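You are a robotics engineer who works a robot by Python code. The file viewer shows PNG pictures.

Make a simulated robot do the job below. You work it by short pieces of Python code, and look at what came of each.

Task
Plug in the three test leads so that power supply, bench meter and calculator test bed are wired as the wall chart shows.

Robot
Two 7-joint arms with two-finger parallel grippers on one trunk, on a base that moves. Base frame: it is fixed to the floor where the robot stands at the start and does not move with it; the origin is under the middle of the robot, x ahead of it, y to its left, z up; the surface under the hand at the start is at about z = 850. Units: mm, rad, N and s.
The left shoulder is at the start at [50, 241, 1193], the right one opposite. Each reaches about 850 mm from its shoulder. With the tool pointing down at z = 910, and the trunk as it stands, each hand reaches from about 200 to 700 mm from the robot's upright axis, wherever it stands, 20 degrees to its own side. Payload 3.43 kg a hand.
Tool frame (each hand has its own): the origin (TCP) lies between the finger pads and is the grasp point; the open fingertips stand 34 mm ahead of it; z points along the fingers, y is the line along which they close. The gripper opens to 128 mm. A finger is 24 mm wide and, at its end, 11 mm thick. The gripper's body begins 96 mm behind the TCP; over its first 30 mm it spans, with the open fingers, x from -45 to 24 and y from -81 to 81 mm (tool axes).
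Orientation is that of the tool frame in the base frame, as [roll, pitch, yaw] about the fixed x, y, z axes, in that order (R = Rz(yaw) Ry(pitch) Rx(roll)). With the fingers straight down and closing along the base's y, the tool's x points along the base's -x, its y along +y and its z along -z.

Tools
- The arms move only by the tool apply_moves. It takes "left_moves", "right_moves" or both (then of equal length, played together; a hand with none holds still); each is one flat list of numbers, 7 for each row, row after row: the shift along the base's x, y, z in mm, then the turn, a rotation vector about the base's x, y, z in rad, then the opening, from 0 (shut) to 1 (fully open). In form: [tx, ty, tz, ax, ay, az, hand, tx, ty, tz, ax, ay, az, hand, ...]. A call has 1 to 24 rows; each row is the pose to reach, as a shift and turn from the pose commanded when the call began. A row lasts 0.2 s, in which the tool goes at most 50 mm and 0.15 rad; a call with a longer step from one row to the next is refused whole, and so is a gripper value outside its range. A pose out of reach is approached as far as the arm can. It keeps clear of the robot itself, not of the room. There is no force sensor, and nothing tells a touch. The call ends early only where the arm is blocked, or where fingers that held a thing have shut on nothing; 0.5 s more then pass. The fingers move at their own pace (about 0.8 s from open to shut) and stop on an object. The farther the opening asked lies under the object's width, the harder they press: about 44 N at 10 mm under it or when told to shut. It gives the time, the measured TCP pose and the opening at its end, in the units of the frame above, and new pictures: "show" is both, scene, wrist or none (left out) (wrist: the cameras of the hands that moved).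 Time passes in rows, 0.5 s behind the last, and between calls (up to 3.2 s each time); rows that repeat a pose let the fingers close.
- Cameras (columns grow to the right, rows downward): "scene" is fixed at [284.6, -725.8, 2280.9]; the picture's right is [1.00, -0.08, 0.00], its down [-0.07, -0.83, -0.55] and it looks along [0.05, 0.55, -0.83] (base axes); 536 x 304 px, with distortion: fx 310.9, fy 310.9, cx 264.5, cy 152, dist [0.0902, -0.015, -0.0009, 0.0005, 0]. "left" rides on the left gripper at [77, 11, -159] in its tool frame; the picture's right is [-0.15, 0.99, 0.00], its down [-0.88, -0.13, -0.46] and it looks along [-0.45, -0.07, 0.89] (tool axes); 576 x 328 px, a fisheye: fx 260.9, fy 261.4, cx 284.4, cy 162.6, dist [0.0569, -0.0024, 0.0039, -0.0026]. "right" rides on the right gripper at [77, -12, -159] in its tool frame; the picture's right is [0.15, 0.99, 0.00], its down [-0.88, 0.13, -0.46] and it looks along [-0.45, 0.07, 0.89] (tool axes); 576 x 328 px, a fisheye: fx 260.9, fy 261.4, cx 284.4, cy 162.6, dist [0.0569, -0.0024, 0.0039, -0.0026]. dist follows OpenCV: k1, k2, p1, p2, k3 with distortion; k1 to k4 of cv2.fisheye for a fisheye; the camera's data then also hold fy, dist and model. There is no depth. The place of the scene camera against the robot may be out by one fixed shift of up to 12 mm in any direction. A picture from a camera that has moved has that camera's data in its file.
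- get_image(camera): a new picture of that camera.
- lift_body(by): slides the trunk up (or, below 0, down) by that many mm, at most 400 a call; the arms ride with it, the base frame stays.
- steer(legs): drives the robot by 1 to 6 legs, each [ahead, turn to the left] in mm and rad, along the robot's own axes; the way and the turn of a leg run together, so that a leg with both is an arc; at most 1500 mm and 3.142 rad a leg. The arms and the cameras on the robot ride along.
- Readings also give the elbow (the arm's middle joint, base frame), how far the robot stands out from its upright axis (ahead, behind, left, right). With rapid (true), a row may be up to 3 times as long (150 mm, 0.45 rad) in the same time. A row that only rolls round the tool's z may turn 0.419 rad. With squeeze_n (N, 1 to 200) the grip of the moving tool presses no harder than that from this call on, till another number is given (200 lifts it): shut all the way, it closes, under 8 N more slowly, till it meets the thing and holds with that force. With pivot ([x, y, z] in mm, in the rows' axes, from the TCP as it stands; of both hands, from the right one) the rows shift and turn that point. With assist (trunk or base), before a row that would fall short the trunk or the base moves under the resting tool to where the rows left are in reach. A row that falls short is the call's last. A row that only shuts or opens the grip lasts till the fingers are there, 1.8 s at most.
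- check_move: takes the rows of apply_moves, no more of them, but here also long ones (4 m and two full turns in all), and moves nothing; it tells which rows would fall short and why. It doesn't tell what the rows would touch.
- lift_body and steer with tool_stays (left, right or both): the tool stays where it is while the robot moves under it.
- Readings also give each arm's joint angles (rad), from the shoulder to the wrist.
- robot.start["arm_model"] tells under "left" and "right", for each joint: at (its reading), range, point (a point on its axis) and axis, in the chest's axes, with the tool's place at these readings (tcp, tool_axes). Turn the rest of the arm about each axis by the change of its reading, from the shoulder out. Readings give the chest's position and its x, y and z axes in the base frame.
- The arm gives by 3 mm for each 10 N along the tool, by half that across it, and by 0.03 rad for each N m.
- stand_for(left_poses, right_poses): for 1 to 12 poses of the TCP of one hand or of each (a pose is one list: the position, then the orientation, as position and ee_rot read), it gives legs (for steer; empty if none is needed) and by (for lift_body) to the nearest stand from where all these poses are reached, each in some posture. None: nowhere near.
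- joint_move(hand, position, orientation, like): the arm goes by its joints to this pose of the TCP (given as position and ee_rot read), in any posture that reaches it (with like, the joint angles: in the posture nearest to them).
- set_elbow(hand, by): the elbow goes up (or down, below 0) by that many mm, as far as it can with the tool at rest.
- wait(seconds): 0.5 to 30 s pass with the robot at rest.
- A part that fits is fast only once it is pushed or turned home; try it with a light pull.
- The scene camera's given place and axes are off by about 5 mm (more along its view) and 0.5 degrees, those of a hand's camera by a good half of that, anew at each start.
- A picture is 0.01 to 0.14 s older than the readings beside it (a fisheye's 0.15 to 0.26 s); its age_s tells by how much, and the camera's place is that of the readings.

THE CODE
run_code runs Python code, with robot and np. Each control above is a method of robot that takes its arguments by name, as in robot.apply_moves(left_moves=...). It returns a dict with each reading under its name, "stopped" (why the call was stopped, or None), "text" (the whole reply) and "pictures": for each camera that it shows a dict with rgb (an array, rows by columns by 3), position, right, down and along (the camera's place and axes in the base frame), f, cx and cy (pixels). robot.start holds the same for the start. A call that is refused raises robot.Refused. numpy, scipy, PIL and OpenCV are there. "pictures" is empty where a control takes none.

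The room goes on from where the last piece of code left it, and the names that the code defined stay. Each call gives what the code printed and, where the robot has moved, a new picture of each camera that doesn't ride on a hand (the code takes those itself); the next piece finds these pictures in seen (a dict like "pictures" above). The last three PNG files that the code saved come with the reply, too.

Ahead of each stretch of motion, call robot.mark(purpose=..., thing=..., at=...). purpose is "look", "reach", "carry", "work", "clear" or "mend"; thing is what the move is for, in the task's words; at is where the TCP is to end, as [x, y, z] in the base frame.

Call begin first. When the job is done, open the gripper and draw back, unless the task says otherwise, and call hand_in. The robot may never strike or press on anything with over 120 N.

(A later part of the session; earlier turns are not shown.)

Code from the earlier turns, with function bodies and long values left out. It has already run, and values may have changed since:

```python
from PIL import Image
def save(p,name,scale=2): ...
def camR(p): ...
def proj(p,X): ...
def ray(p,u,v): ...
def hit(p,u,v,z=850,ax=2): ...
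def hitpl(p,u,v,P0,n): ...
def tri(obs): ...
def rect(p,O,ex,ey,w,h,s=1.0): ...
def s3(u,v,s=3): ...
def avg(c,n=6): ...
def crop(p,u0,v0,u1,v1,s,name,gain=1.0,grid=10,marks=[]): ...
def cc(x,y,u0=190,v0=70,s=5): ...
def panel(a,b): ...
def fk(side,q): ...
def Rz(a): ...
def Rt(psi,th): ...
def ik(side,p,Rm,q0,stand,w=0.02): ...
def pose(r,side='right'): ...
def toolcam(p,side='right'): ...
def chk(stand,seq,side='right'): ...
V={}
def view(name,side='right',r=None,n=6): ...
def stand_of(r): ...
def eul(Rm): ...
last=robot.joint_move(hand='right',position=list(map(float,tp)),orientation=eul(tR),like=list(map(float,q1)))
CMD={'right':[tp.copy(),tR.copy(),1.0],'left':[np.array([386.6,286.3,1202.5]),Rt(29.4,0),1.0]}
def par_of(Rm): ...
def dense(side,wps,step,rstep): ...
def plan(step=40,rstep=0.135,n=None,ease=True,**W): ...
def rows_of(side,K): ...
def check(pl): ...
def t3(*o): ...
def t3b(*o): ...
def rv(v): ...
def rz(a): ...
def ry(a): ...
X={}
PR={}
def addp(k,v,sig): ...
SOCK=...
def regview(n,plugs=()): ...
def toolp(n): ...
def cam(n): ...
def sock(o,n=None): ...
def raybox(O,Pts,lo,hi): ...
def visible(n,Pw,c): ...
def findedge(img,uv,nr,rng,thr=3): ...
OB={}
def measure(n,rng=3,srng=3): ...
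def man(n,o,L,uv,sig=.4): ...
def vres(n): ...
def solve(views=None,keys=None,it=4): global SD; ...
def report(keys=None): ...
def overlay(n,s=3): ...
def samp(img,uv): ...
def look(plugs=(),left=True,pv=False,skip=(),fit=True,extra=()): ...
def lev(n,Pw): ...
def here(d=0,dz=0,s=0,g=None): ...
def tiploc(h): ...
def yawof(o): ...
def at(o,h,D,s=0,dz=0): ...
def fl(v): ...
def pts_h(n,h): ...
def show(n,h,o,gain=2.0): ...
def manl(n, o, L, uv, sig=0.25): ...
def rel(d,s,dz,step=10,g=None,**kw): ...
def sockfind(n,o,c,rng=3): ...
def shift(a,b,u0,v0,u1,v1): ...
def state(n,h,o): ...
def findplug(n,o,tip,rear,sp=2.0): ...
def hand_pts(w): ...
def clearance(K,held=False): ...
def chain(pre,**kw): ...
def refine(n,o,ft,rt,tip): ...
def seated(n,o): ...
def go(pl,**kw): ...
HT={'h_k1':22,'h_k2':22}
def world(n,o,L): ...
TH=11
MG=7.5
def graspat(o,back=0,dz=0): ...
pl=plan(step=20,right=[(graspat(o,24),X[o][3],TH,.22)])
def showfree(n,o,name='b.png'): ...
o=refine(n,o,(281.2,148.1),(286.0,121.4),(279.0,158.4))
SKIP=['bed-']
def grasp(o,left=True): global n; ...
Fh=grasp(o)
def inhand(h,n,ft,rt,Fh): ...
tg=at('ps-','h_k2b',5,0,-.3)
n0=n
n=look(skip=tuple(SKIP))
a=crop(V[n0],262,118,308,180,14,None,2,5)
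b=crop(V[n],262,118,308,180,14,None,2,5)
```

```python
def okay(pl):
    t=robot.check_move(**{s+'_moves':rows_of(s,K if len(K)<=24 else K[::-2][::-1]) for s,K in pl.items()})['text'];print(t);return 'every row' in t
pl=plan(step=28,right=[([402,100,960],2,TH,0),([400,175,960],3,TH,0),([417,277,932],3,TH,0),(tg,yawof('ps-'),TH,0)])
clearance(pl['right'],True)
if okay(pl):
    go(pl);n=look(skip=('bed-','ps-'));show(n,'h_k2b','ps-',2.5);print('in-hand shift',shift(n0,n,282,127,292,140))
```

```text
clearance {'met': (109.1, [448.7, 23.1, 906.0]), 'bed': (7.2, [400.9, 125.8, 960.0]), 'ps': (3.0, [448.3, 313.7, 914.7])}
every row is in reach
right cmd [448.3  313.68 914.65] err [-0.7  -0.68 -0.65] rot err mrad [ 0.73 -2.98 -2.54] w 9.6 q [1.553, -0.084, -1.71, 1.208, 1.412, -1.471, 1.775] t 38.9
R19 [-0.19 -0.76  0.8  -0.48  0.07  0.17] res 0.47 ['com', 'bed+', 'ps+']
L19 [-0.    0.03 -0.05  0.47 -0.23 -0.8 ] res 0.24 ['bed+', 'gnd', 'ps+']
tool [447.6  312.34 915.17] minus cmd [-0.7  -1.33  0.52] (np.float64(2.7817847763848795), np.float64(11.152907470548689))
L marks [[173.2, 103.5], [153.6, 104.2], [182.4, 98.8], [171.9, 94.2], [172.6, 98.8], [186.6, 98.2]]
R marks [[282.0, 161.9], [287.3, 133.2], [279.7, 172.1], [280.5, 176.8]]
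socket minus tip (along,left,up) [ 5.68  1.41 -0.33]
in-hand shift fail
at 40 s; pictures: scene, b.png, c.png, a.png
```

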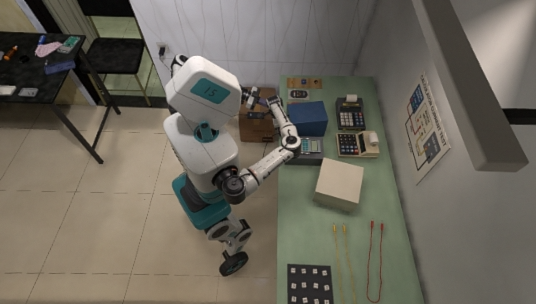

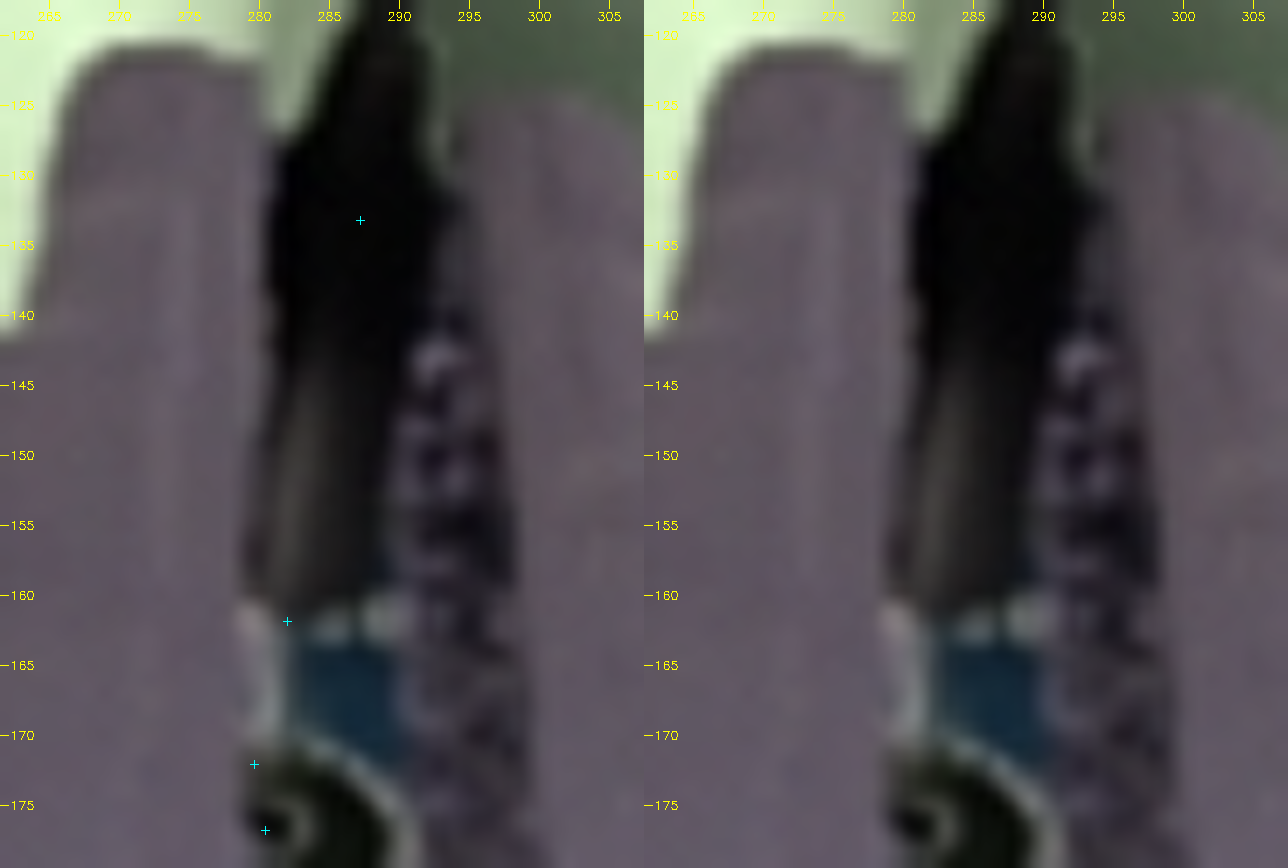

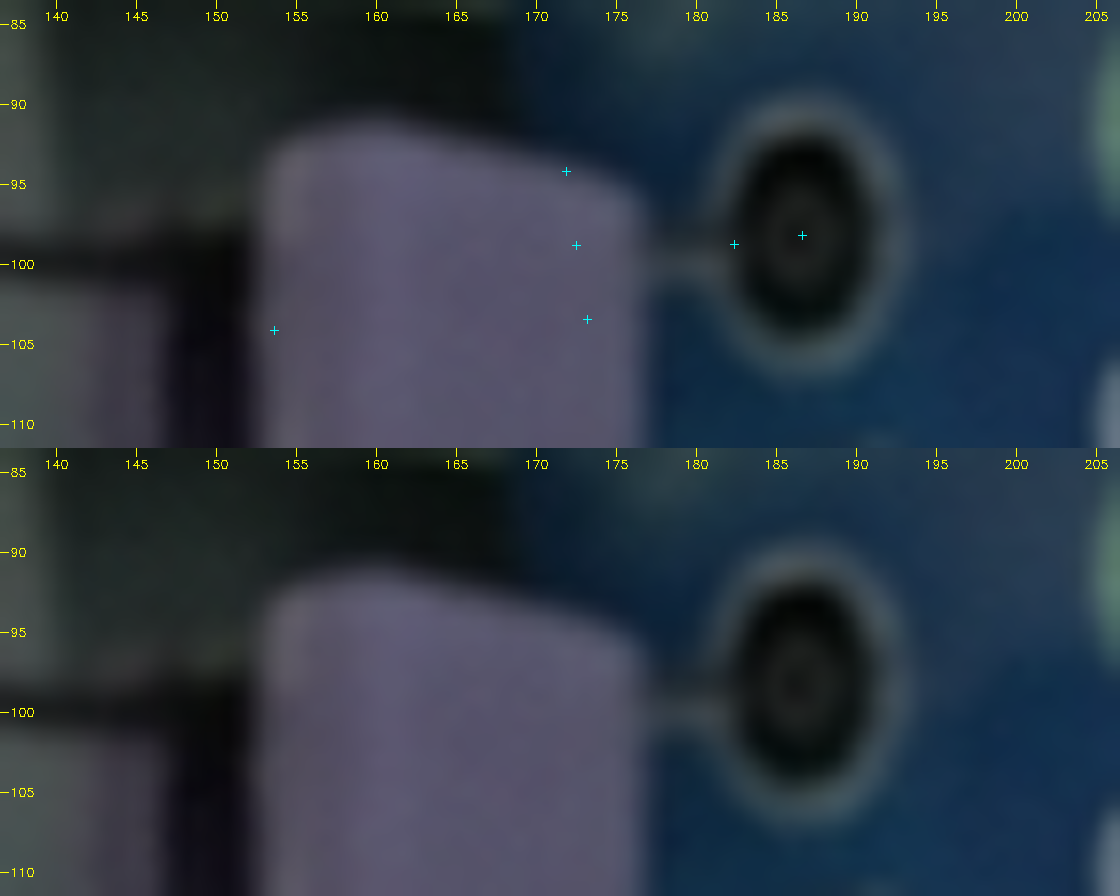

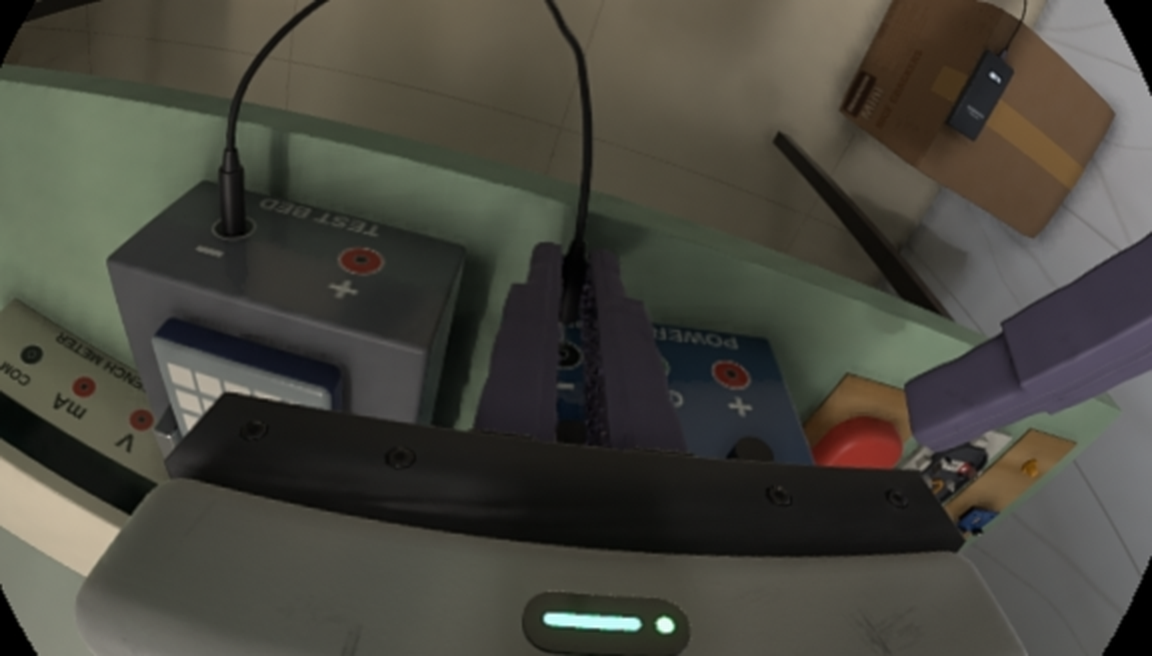

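```python
def show(n,h,o,gain=2.0,full=False):
    m='L'+n[1:]
    Pw=np.vstack([pts_h(n,h),sock(o)])
    a=crop(V[n],262,120,308,190,14,None,gain,5,proj(cam(n),Pw[[0,1,2,5]]));b=crop(V[n],262,120,308,190,14,None,gain,5)
    Image.fromarray(np.hstack([a,b])).save('b.png')
    if m in V and SOCK[o][0]!='met':
        mk=proj(cam(m),Pw);u,v=mk[4].astype(int);u=max(u,36)
        a=crop(V[m],u-35,v-12,u+35,v+12,14,None,gain*1.4,5,mk);b=crop(V[m],u-35,v-12,u+35,v+12,14,None,gain*1.4,5)
        Image.fromarray(np.vstack([a,b])).save('c.png');print('L marks',mk.round(1).tolist())
    if full: save(V[n],'a.png',2)
    print('R marks',proj(cam(n),Pw[[0,1,2,5]]).round(1).tolist())
    print('socket minus tip (along,left,up)',Rz(yawof(o)).T@(sock(o)-Pw[2]))
robot.mark(purpose='work',thing='black test lead, plug into power supply minus',at=fl(at('ps-','h_k2b',-16)))
go({'right':np.array([here(2.5,-.5,1.3),here(5,-.5,1.3)])})
n=look(skip=('bed-','ps-'));show(n,'h_k2b','ps-',2.5)
```

```text
right cmd [453.22 315.24 914.15] err [ 0.68 -1.24 -1.75] rot err mrad [ 0.73 -2.98 -2.54] w 9.6 q [1.55, -0.084, -1.71, 1.187, 1.41, -1.468, 1.758] t 40.6
R20 [-1.01 -0.92  0.74 -0.19  0.62 -0.3 ] res 0.45 ['com', 'bed+', 'ps+']
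L20 [-0.05  0.02 -0.06  0.49 -0.23 -0.84] res 0.25 ['bed+', 'gnd', 'ps+']
tool [452.56 313.23 914.31] minus cmd [-0.66 -2.01  0.15] (np.float64(2.7838671660260212), np.float64(11.109588298887692))
L marks [[176.8, 102.5], [157.6, 103.1], [185.8, 97.9], [175.5, 93.4], [176.1, 98.0], [186.7, 98.2]]
R marks [[282.0, 161.9], [287.3, 133.2], [279.7, 172.1], [280.4, 173.2]]
socket minus tip (along,left,up) [0.71 0.79 0.57]
at 41 s; pictures: scene, b.png, c.png
```

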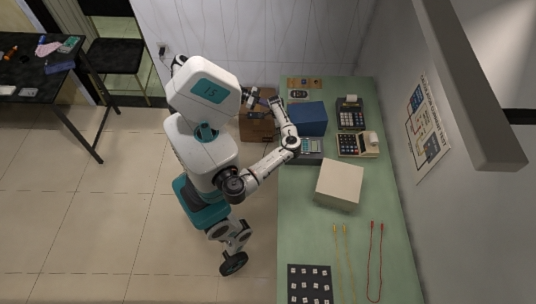

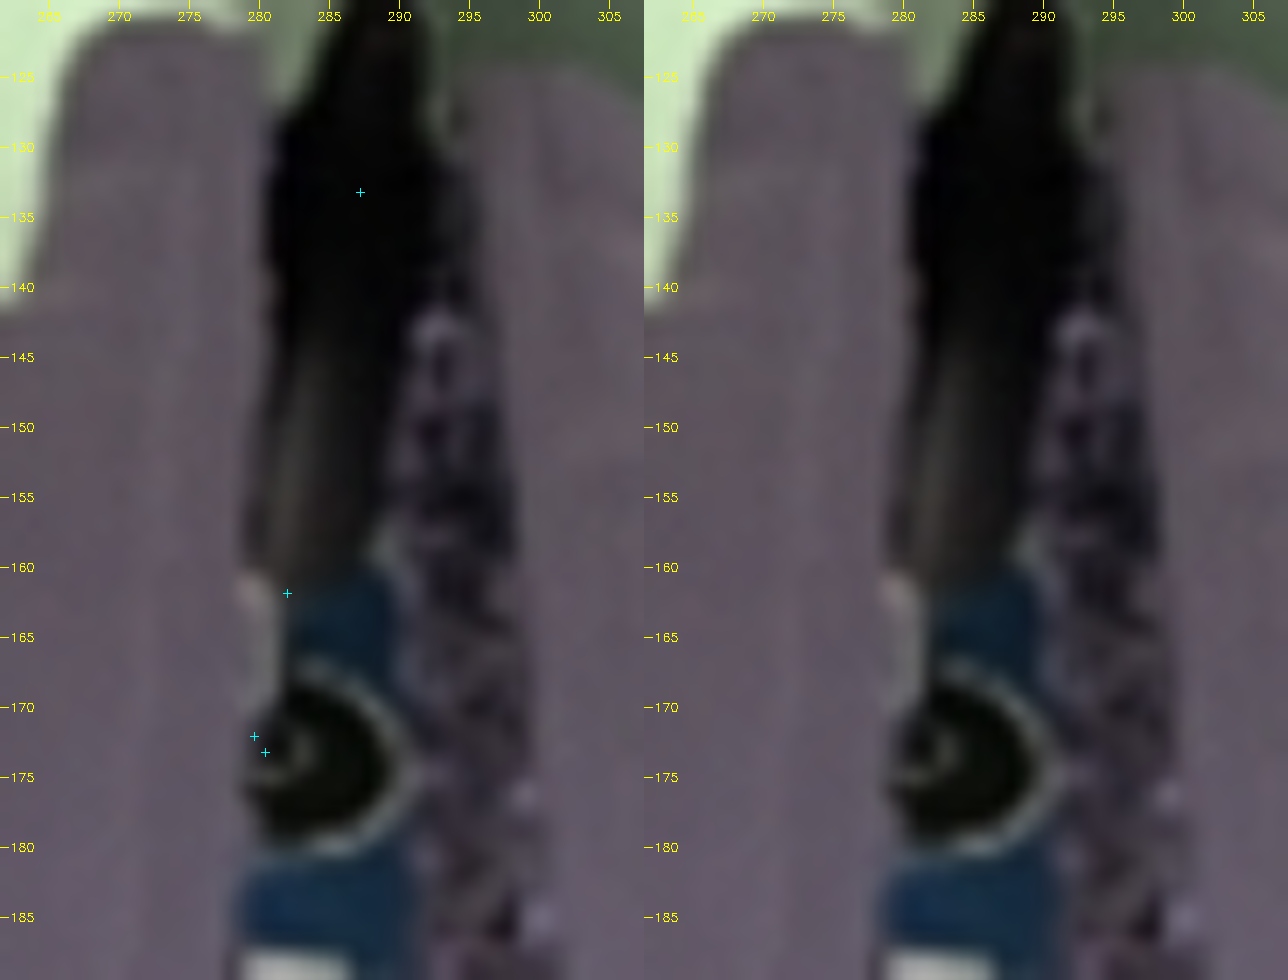

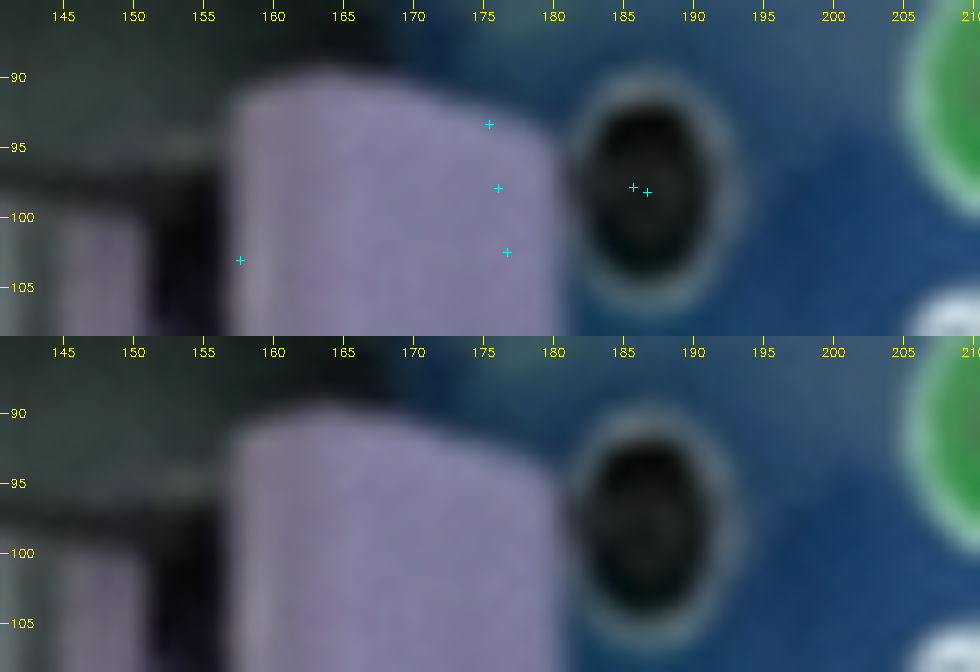

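```python
def depth(n,h,o):
    e=Rz(yawof(o)).T@(sock(o)-pts_h(n,h)[2]);lag=(Rz(yawof(o)).T@(CMD['right'][0]-toolp(n)[0]))[0]
    print('  depth %.2f side %.2f up %.2f lag %.2f tilt %.2f'%(-e[0],e[1],e[2],lag,par_of(toolp(n)[1])[1]));return -e[0],lag
n1=n
go({'right':np.array([here(0,.7,.8),here(2.5,.7,.8),here(5,.7,.8),here(7,.7,.8)])})
n=look(skip=('bed-','ps-'));d,lag=depth(n,'h_k2b','ps-');print('in-hand',shift(n1,n,280,116,296,132));show(n,'h_k2b','ps-',2.5)
```

```text
right cmd [460.17 316.4  914.85] err [-1.77 -2.2  -0.35] rot err mrad [-1.81  4.9  -5.95] w 9.6 q [1.55, -0.087, -1.705, 1.159, 1.417, -1.471, 1.733] t 41.5
R21 [-0.41 -0.27  0.3  -0.03  0.71  0.53] res 0.64 ['com', 'mA', 'bed+', 'ps+']
L21 [-0.04  0.04 -0.04  0.29 -0.29 -0.77] res 0.24 ['bed+', 'gnd', 'ps+']
tool [458.29 314.79 915.63] minus cmd [-1.88 -1.61  0.78] (np.float64(2.6386096287273535), np.float64(10.648167637606514))
  depth 4.85 side -0.32 up -0.42 lag 1.96 tilt 10.65
in-hand [ 0.11 -0.09]
L marks [[181.2, 103.1], [162.6, 103.9], [189.8, 98.5], [179.8, 94.1], [180.5, 98.6], [186.8, 98.2]]
R marks [[282.0, 161.9], [287.3, 133.2], [279.7, 172.1], [280.0, 167.5]]
socket minus tip (along,left,up) [-4.85 -0.32 -0.42]
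at 42 s; pictures: scene, b.png, c.png
```

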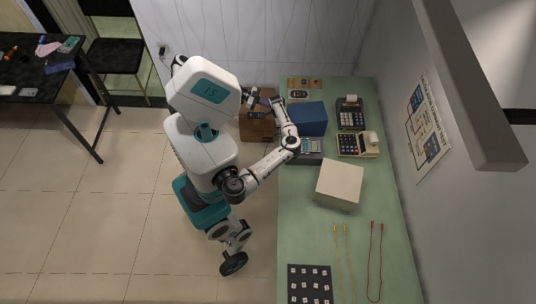

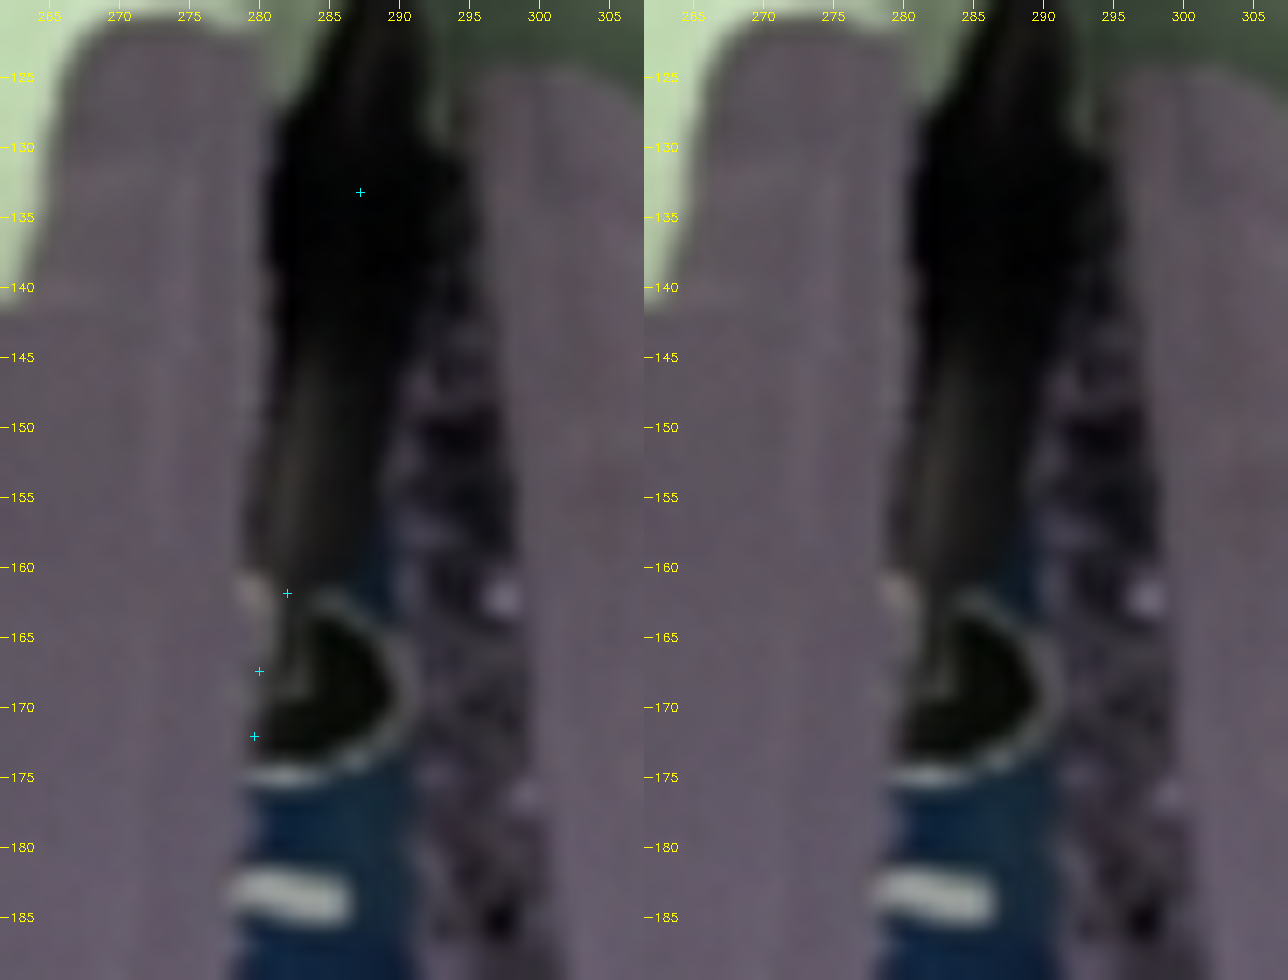

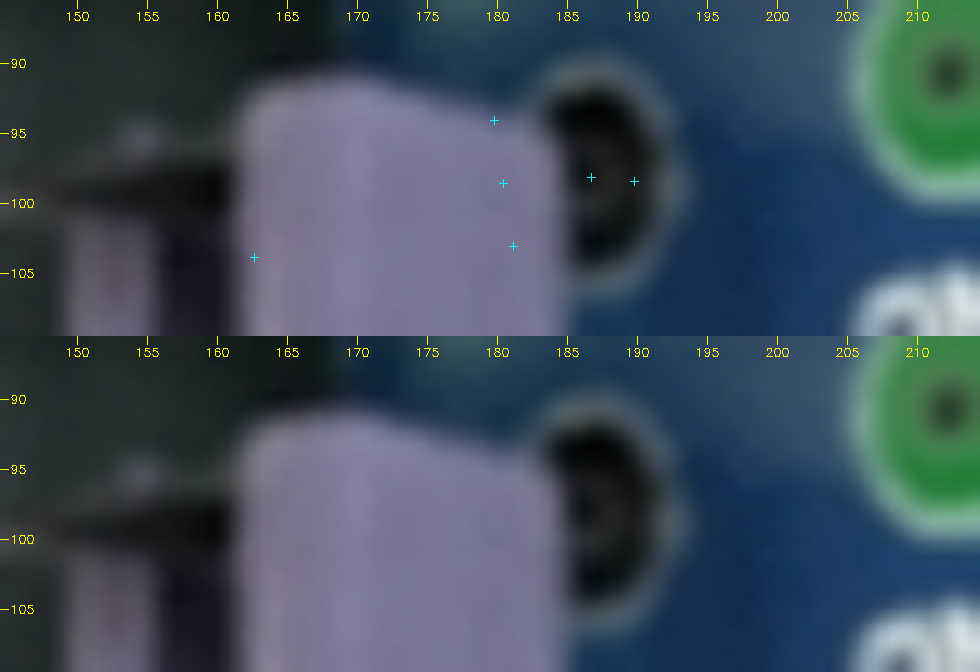

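```python
def home(h,o,left=True):
    global n
    sk=tuple(SKIP)+(o,);d,lag=depth(n,h,o);tot=16.5-d+5.4-lag;na=n
    go({'right':np.array([here(tot*x) for x in(.25,.5,.7,.87,1)])})
    n=look(skip=sk,left=left);d,lag=depth(n,h,o);print('in-hand',shift(na,n,280,116,296,136));nb=n
    if d>15.3:
        go({'right':np.array([here(-lag*.6),here(-lag-2.3)])})
        n=look(skip=sk,left=left);d,lag=depth(n,h,o);print('in-hand',shift(nb,n,280,116,296,136))
    show(n,h,o,2.5);return d,lag
d,lag=home('h_k2b','ps-')
```

```text
depth 4.85 side -0.32 up -0.42 lag 1.96 tilt 10.65
right cmd [475.24 317.19 914.85] err [-6.04 -1.99 -0.55] rot err mrad [-3.11 10.84 -2.13] w 9.6 q [1.557, -0.087, -1.721, 1.114, 1.445, -1.454, 1.684] t 42.9
R22 [-0.21 -0.07  0.48 -0.29  0.4  -0.06] res 0.56 ['mA', 'bed+', 'ps+']
L22 [ 0.04 -0.26 -0.01  0.24 -0.35 -0.79] res 0.25 ['bed+', 'gnd', 'ps+']
tool [469.42 315.07 915.65] minus cmd [-5.82 -2.12  0.8 ] (np.float64(2.854772095243526), np.float64(10.298473879531729))
  depth 15.79 side -0.08 up -0.19 lag 5.92 tilt 10.30
in-hand [-0.04 -0.32]
right cmd [467.03 316.76 914.85] err [ 0.87 -0.76 -0.65] rot err mrad [-1.32 -5.08 -6.96] w 9.6 q [1.559, -0.089, -1.726, 1.133, 1.428, -1.454, 1.712] t 43.8
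R23 [ 0.55 -0.64  0.35  0.01  0.21 -0.11] res 0.54 ['mA', 'bed+', 'ps+']
L23 [-0.2  -0.72  0.11  0.04 -0.35 -0.71] res 0.25 ['bed+', 'gnd', 'ps+']
tool [468.83 315.25 914.67] minus cmd [ 1.8  -1.5  -0.19] (np.float64(2.569601686137204), np.float64(11.265778243737516))
  depth 15.73 side -0.15 up 0.09 lag -1.72 tilt 11.27
in-hand [-0.34  0.6 ]
L marks [[187.3, 102.5], [169.6, 102.8], [195.6, 98.1], [186.0, 93.7], [186.6, 98.1], [186.5, 98.2]]
R marks [[282.0, 161.9], [287.3, 133.2], [279.7, 172.1], [281.8, 158.1]]
socket minus tip (along,left,up) [-15.73  -0.15   0.09]
at 44 s; pictures: scene, b.png, c.png
```

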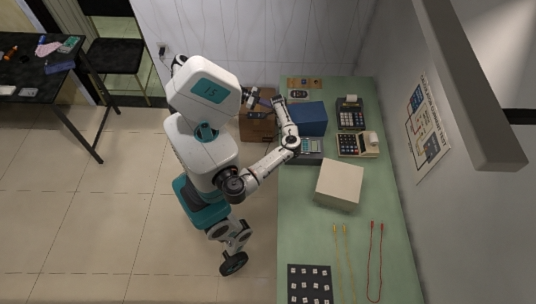

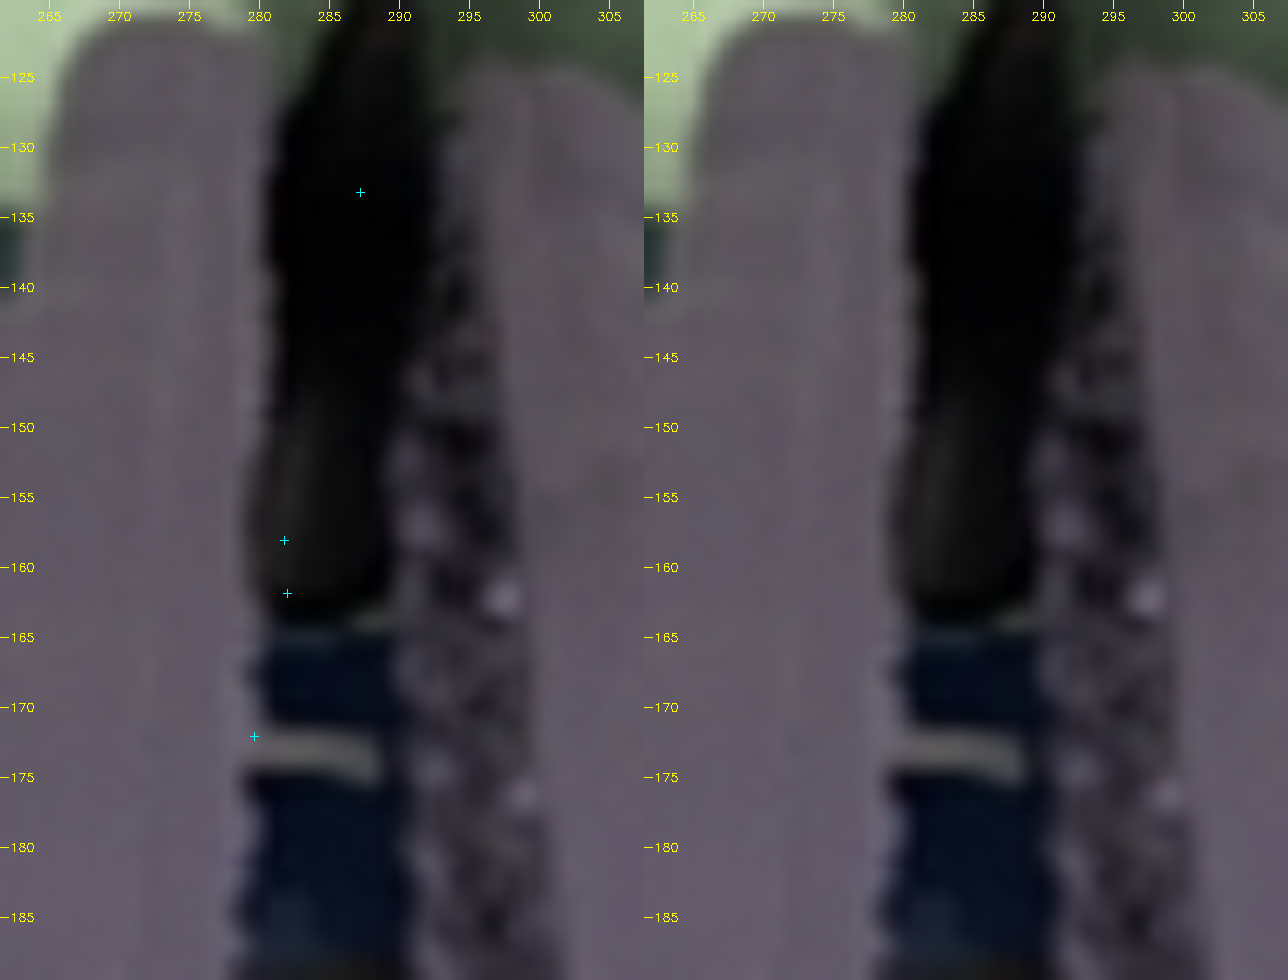

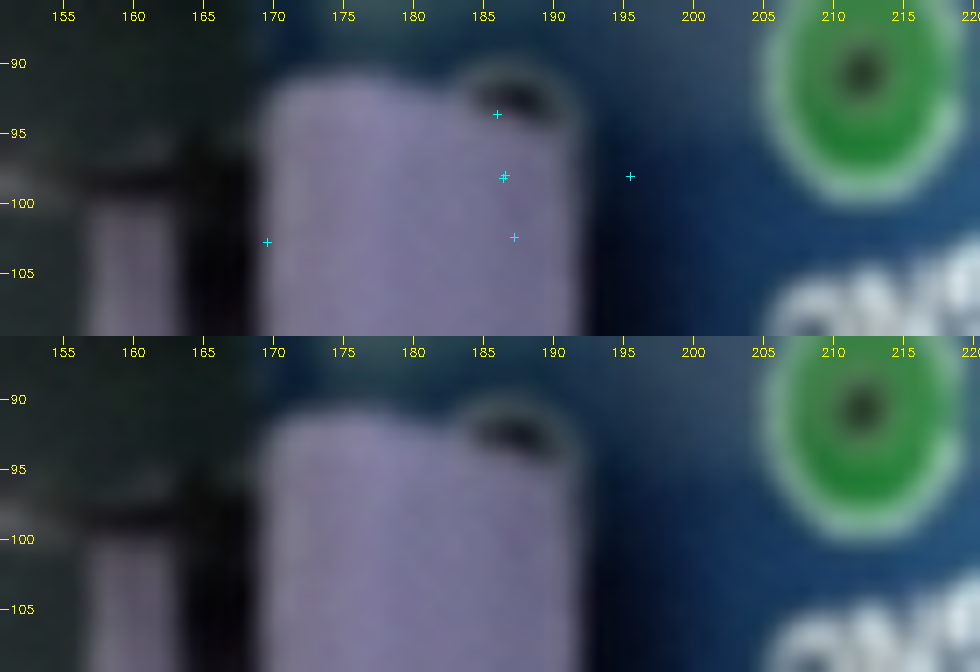

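```python
def visible(n,Pw,c):
    O=c['position'];ok=np.ones(len(Pw),bool);uv=proj(c,Pw)
    ok&=(uv[:,0]>5)&(uv[:,0]<570)&(uv[:,1]>4)&(uv[:,1]<322)&(np.hypot(uv[:,0]-284,uv[:,1]-162)<295)
    for k in('met','bed','ps'):
        b=X[k];T0=np.array([b[0],b[1],X['tab'][0]]);B=rz(b[2])
        ok&=~raybox((O-T0)@B,(Pw-T0)@B,np.array([.7,-b[4]/2+.7,-5]),np.array([b[3]-.7,b[4]/2-.7,b[5]-.7]))
    for s in('left','right'):
        t,Rm=toolp(n) if s==V[n]['side'] else pose(V[n]['rd'],s); w=V[n]['rd'][s+'_width']/2
        for lo,hi in [([-16,w-2,-100],[16,w+19,-5]),([-16,-w-19,-100],[16,-w+2,-5]),([-14,w-2,-100],[14,w+14,37]),([-14,-w-14,-100],[14,-w+2,37]),([-50,-84,-135],[25,84,-95]),([-60,-50,-300],[45,50,-130])]+([([0,-35,-200],[105,35,-130])] if s!=V[n]['side'] else []):
            ok&=~raybox((O-t)@Rm,(Pw-t)@Rm,np.array(lo),np.array(hi))
    return ok
SKIP=['bed-','ps-']
KV=['L0','R0','R1','L1','R2','R3','L3','R4','R6','L6','R7','R9','R13','R14','R15','R16','R18','R19','L19']
GK=['he_left','he_right','tab','met','bed','ps','s_met','s_bed','s_ps','s_out','fin','plug','k1','k2','bot','finw','h_k1']
def ba(extra=()):
    solve(KV,GK+list(extra)+['v_'+v for v in KV],3)
    report(GK[:10]+list(extra))
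    print({v:(round(float(np.median(np.abs(vres(v)))),2),len([o for o in OB[v] if o[0] in SOCK])) for v in KV})
for v in KV: measure(v,2)
ba(['f_k2_R13','f_k2b','f_k2b_R16'])
print(sock('com'),sock('mA'));depth('R23','h_k2b','ps-')
crop(V['R1'],140,70,190,120,16,'a.png',1.3,5);crop(V['R13'],30,120,110,225,10,'b.png',1.5,5);
```

```text
he_left [-0.35  3.58  1.17  1.82 -3.27  1.14  0.96] +- [0.55 0.56 0.76 0.99 1.16 0.78 1.19]
he_right [-0.64 -0.79 -3.84 -0.29 -7.08  0.91  1.52] +- [0.28 0.22 0.43 0.67 0.87 0.8  0.83]
tab [849.45 404.68  -6.46] +- [0.36 0.24 0.05]
met [602.93   1.49 -21.63 198.89 199.75 108.52] +- [0.25 0.28 0.08 0.66 0.42 0.29]
bed [460.68 196.89  -6.71 197.7  138.35  76.09] +- [0.22 0.23 0.07 0.4  0.21 0.23]
ps [494.07 356.43   2.85 198.44 138.   149.71] +- [0.29 0.37 0.09 1.6  0.33 0.34]
s_met [-0.3  50.02 34.24] +- [0.18 0.12 0.28]
s_bed [-0.16 29.84 34.59] +- [0.17 0.15 0.2 ]
s_ps [ 0.02 40.01 34.81] +- [0.15 0.09 0.2 ]
s_out [0.8] +- [0.11]
f_k2_R13 [503.19  22.92   0.03  18.96   0.69] +- [0.58 0.37 0.3  0.62 0.96]
f_k2b [475.5   20.78  -0.01  -0.58  -0.62] +- [0.76 0.31 0.4  0.75 1.44]
f_k2b_R16 [473.73  20.05  -0.02  -0.67   0.15] +- [0.52 0.4  0.3  0.58 1.06]
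{'L0': (0.3, 4), 'R0': (0.33, 1), 'R1': (0.35, 3), 'L1': (0.31, 5), 'R2': (0.46, 3), 'R3': (0.24, 0), 'L3': (0.28, 5), 'R4': (0.2, 2), 'R6': (0.22, 4), 'L6': (0.25, 5), 'R7': (0.2, 3), 'R9': (0.28, 3), 'R13': (0.38, 1), 'R14': (0.19, 0), 'R15': (0.24, 3), 'R16': (0.42, 1), 'R18': (0.39, 1), 'R19': (0.39, 4), 'L19': (0.26, 3)}
[583.64 -44.99 883.69] [602.08   1.51 883.69]
  depth 16.06 side 0.10 up -0.03 lag -1.72 tilt 11.27
at 44 s; pictures: a.png, b.png
```

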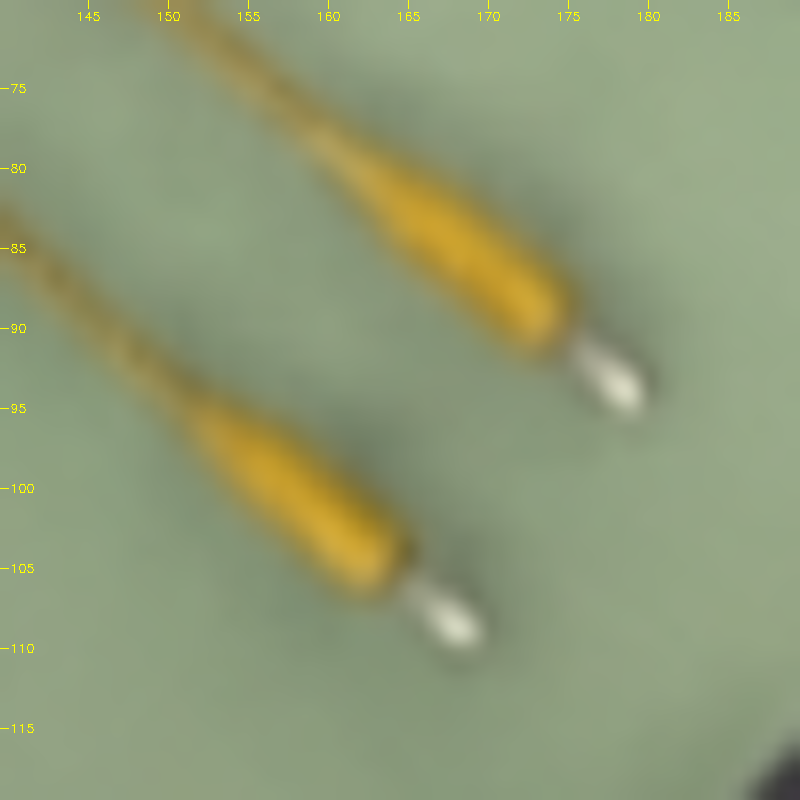

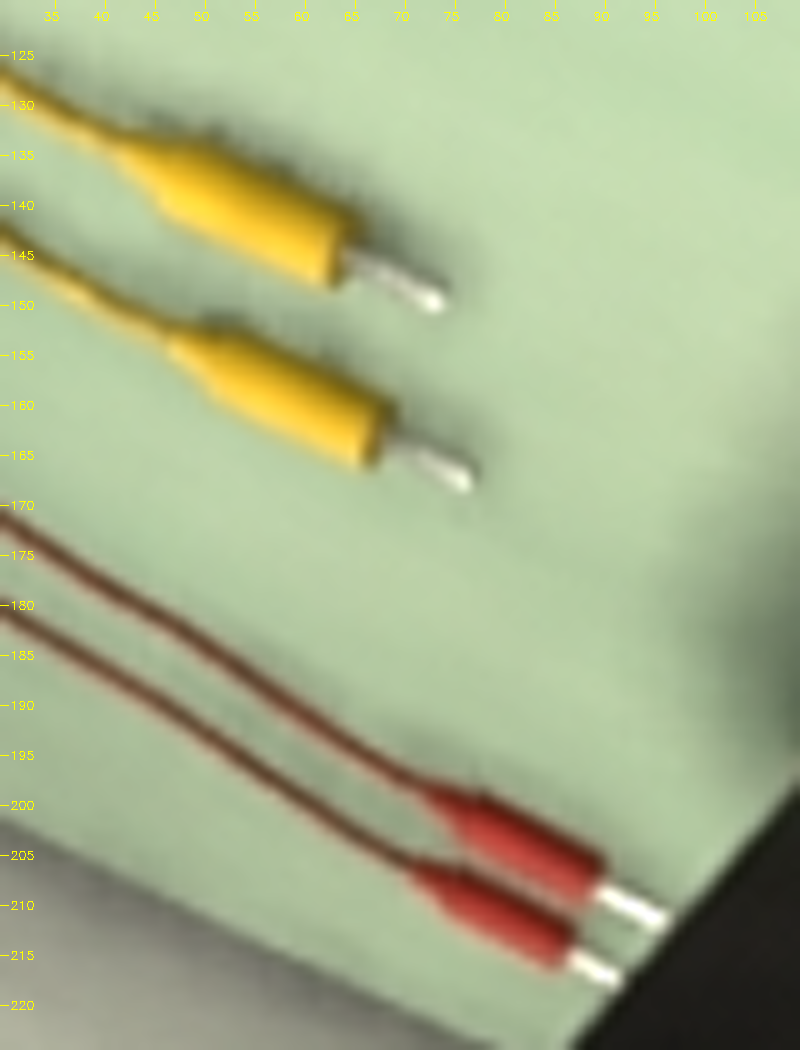

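```python
PR['s_met']=(np.array([0,50,34.7]),np.array([.15,.1,.15]));ba()
findplug('R1','f_y1',(179.7,94.9),(164.3,82.0));findplug('R1','f_y2',(169.5,109.8),(154.3,97.3))
findplug('R13','f_r1',(96.3,211.8),(76.5,201.3));findplug('R13','f_r2',(91.8,217.9),(74.8,208.3))
TH=7;MG=5;o='f_y1'
def release(thing):
    robot.mark(purpose='clear',thing=thing,at=fl(here(-26,26)[:3]))
    go({'right':np.array([here(1.5,0,0,0.17)]*2)});assert last['right_width']>17
sv=CMD['right'][2];CMD['right'][2]=.17
pl=chain([here(-10,8),here(-22,30)],step=45,right=[([460,255,1005],10,10,.22),([620,-165,1010],70,TH,.22),(graspat(o,24),X[o][3],TH,.22)])
print(pl['right']);clearance(pl['right'][1:]);CMD['right'][2]=sv
if okay(pl):
    release('black test lead, second plug')
    robot.mark(purpose='reach',thing='yellow test lead, first plug',at=fl(graspat(o)))
    go(pl);n=look(skip=tuple(SKIP));showfree(n,o);save(V[n],'a.png',2);crop(V['L'+n[1:]],40,50,270,150,6,'c.png',2.2,10,seated('L'+n[1:],'ps-'))
```

```text
he_left [-0.21  3.62  1.16  1.91 -3.54  1.16  0.92] +- [0.53 0.55 0.75 0.99 1.14 0.78 1.19]
he_right [-0.62 -0.74 -3.85 -0.02 -7.12  0.9   1.43] +- [0.28 0.2  0.43 0.63 0.86 0.79 0.82]
tab [849.29 404.71  -6.47] +- [0.34 0.2  0.05]
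met [602.8    1.3  -21.63 198.98 199.53 108.75] +- [0.22 0.2  0.08 0.66 0.38 0.24]
bed [460.66 196.88  -6.71 197.81 138.37  76.18] +- [0.2  0.2  0.07 0.39 0.2  0.2 ]
ps [494.08 356.45   2.84 198.45 138.04 149.84] +- [0.28 0.34 0.09 1.6  0.33 0.32]
s_met [-0.13 50.02 34.6 ] +- [0.13 0.08 0.13]
s_bed [-0.15 29.86 34.71] +- [0.17 0.15 0.18]
s_ps [ 0.02 40.02 34.91] +- [0.15 0.09 0.18]
s_out [0.8] +- [0.11]
{'L0': (0.28, 4), 'R0': (0.34, 1), 'R1': (0.35, 3), 'L1': (0.33, 5), 'R2': (0.47, 3), 'R3': (0.23, 0), 'L3': (0.29, 5), 'R4': (0.2, 2), 'R6': (0.2, 4), 'L6': (0.25, 5), 'R7': (0.21, 3), 'R9': (0.28, 3), 'R13': (0.39, 1), 'R14': (0.2, 0), 'R15': (0.26, 3), 'R16': (0.4, 1), 'R18': (0.39, 1), 'R19': (0.35, 4), 'L19': (0.27, 3)}
length 44.86838649382485
f_y1 [ 646.98 -224.71   -0.01   83.89    0.08] [0.58 0.97 0.4  2.07 1.97]
length 45.24300573202619
f_y2 [ 691.37 -228.62   -0.01   84.43    0.14] [0.65 1.   0.4  2.26 1.96]
length 42.25302158784362
f_r1 [ 834.11 -216.13   -0.02   71.66   -0.09] [2.54 1.28 0.4  6.21 1.77]
length 39.546851377703206
f_r2 [ 877.8  -232.55   -0.02   63.43    0.57] [3.11 1.69 0.4  6.94 1.76]
[[ 457.04  316.24  922.85    2.99   11.      0.17]
 [ 445.06  315.61  944.85    2.99   11.      0.17]
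 [ 447.86  302.95  961.57    4.39   10.76    0.18]
 [ 454.22  276.64  994.      7.4    10.3     0.21]
 [ 464.72  238.84 1005.55   12.02    9.82    0.22]
 [ 478.    198.68 1006.65   17.22    9.39    0.22]
 [ 492.55  158.95 1007.49   22.55    8.99    0.22]
 [ 507.86  119.51 1008.15   27.98    8.63    0.22]
 [ 523.64   80.26 1008.67   33.49    8.3     0.22]
 [ 539.69   41.1  1009.08   39.08    7.99    0.22]
 [ 555.82    1.98 1009.41   44.76    7.71    0.22]
 [ 571.88  -37.16 1009.65   50.52    7.46    0.22]
 [ 587.66  -76.42 1009.83   56.38    7.25    0.22]
 [ 602.88 -115.91 1009.95   62.37    7.09    0.22]
 [ 617.02 -155.79 1010.     68.55    7.      0.22]
 [ 628.5  -192.39  996.14   74.39    7.      0.22]
 [ 635.88 -217.32  962.88   78.52    7.      0.22]
 [ 641.69 -238.16  926.52   82.08    7.      0.22]
 [ 644.43 -248.55  908.3    83.89    7.      0.22]]
clearance {'met': (14.6, [568.7, -29.3, 1009.6]), 'bed': (13.6, [449.1, 297.7, 968.1]), 'ps': (9.7, [467.0, 316.8, 914.9])}
every row is in reach
right cmd [468.53 316.84 914.85] err [-2.33 -0.24  0.55] rot err mrad [-2.17 -7.14 -0.15] w 21.3 q [1.56, -0.091, -1.724, 1.131, 1.428, -1.454, 1.703] t 44.6
right cmd [ 644.43 -248.55  908.3 ] err [-0.83 -1.25  0.8 ] rot err mrad [4.08 2.15 1.79] w 27.5 q [1.442, 1.534, -1.599, 1.609, 1.663, -1.337, -0.897] t 48.9
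R24 [-0.39 -0.02  0.53 -0.03  0.46 -0.07] res 0.58 []
L24 [-0.05 -0.19 -0.95  0.56 -0.24 -0.1 ] res 0.25 ['bed+', 'gnd', 'ps+']
tool [ 643.29 -250.03  910.1 ] minus cmd [-1.14 -1.48  1.8 ] (np.float64(83.97708317658207), np.float64(7.255287143511532))
marks [[281.0, 147.7], [285.7, 119.8], [278.8, 159.0]]
at 49 s; pictures: scene, b.png, a.png, c.png
```

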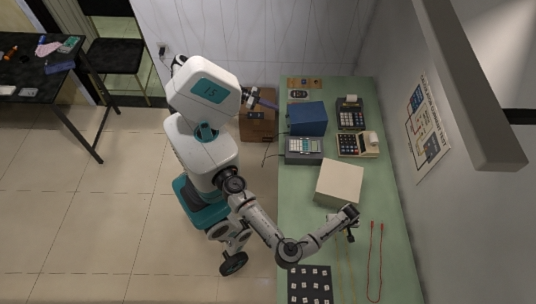

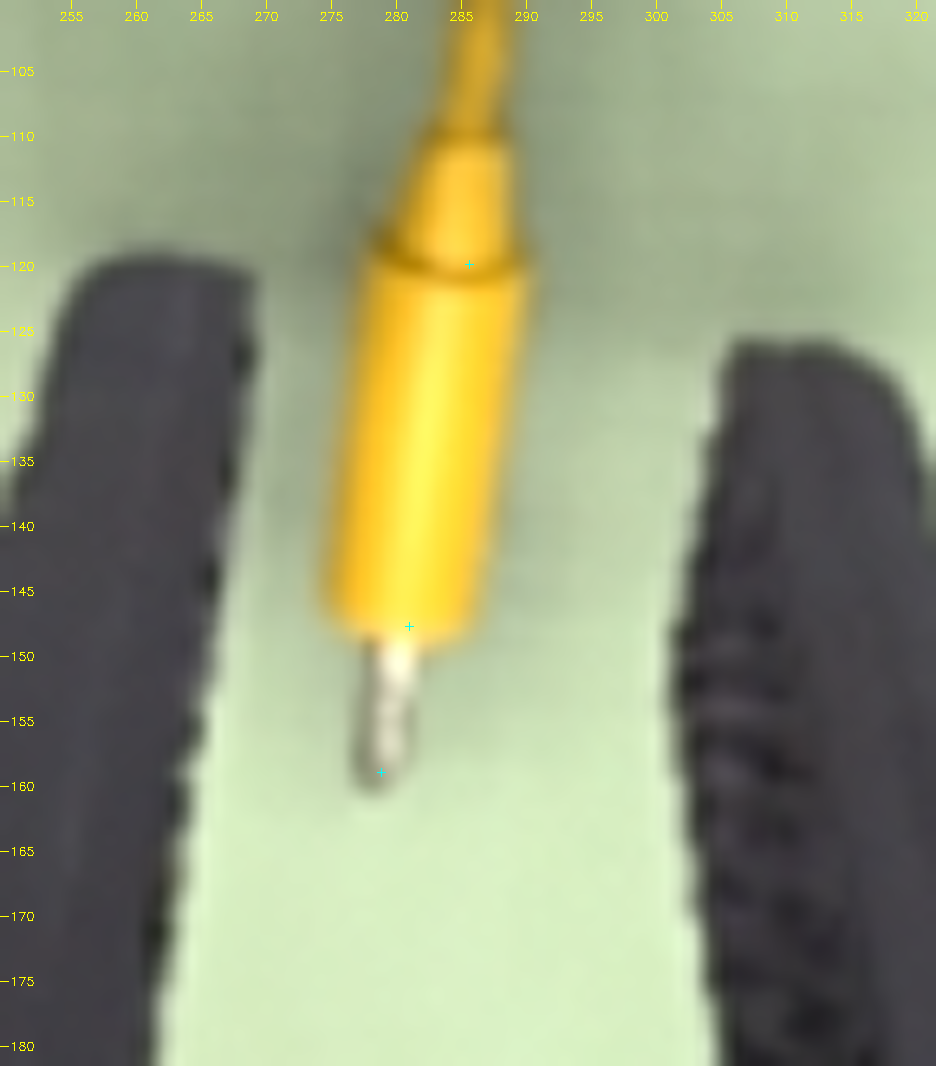

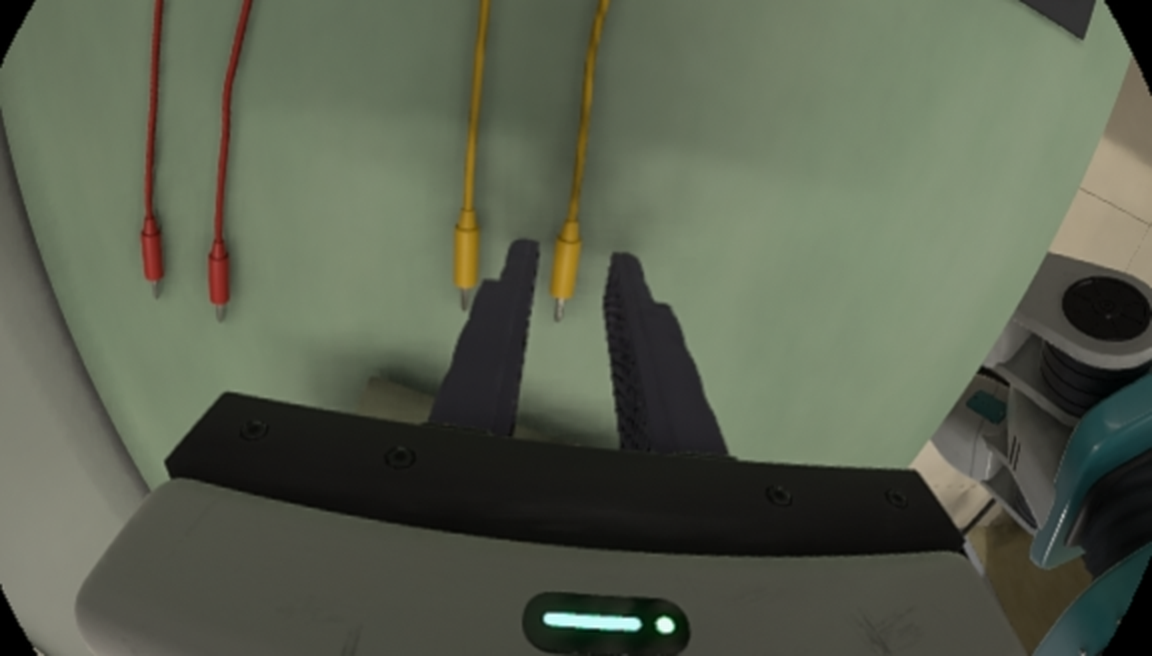

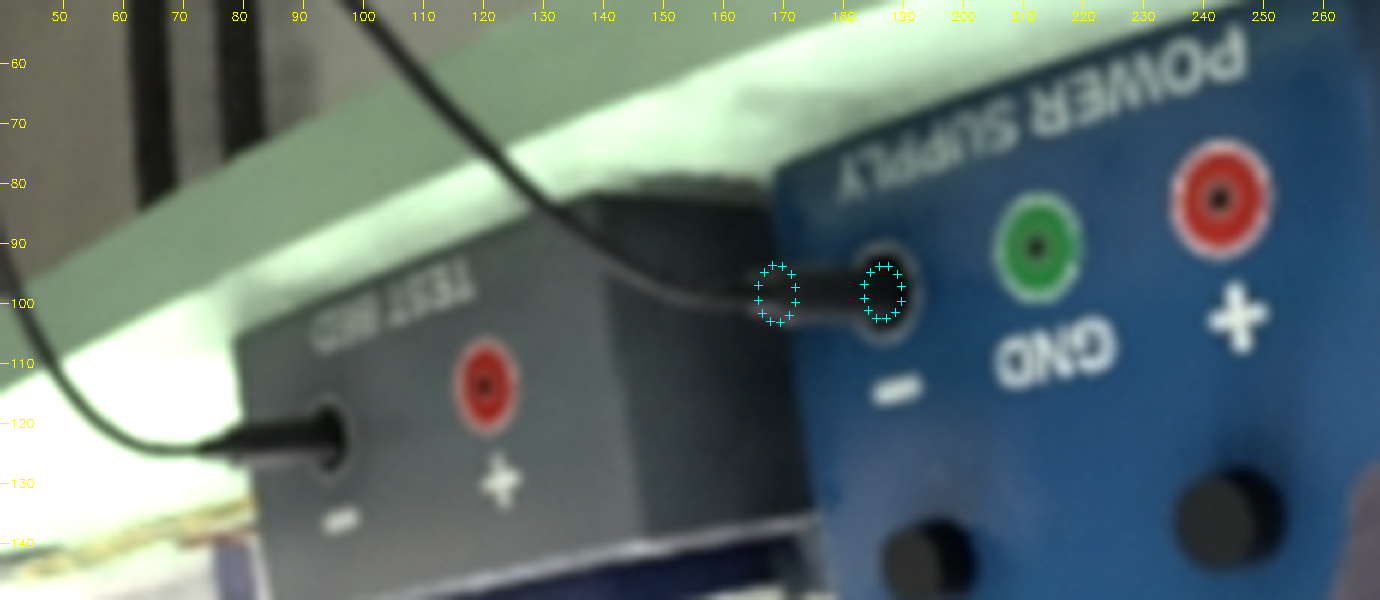

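```python
o=refine(n,o,(280.0,149.1),(284.4,121.1),(278.2,160.6))
findplug('R24','f_r1b',(110,160.3),(109,128.3));findplug('R24','f_r2b',(78,148.8),(75,115.3))
Fh=grasp(o,left=False)
```

```text
f_y1_R24 [ 647.78 -223.18    0.05   84.4    -0.44] [0.19 0.36 0.3  0.66 1.06]
length 42.01027011823338
f_r1b [ 831.96 -212.45   -0.01   69.79    1.31] [0.64 0.62 0.4  1.49 1.37]
length 44.04374965235434
f_r2b [ 872.43 -227.26    0.01   70.92   -0.17] [0.67 0.58 0.4  1.56 1.37]
[ 646.4  -243.25  883.28]
right cmd [ 646.4  -243.25  883.28] err [-0.2  -0.95  1.52] rot err mrad [ 0.88  0.5  -1.35] w 9.5 q [1.396, 1.501, -1.621, 1.588, 1.653, -1.269, -0.895] t 50.4
R25 [ 0.23 -0.03 -0.35 -0.03 -0.25 -0.  ] res 0.55 []
tool [ 646.13 -243.77  884.9 ] minus cmd [-0.28 -0.52  1.63] (np.float64(84.30765435052936), np.float64(7.025835114682613))
F in hand [ 20.63   0.4  -30.31]
marks [[282.9, 159.2], [288.1, 128.6], [280.5, 171.3]]
at 50 s; pictures: scene, b.png
```

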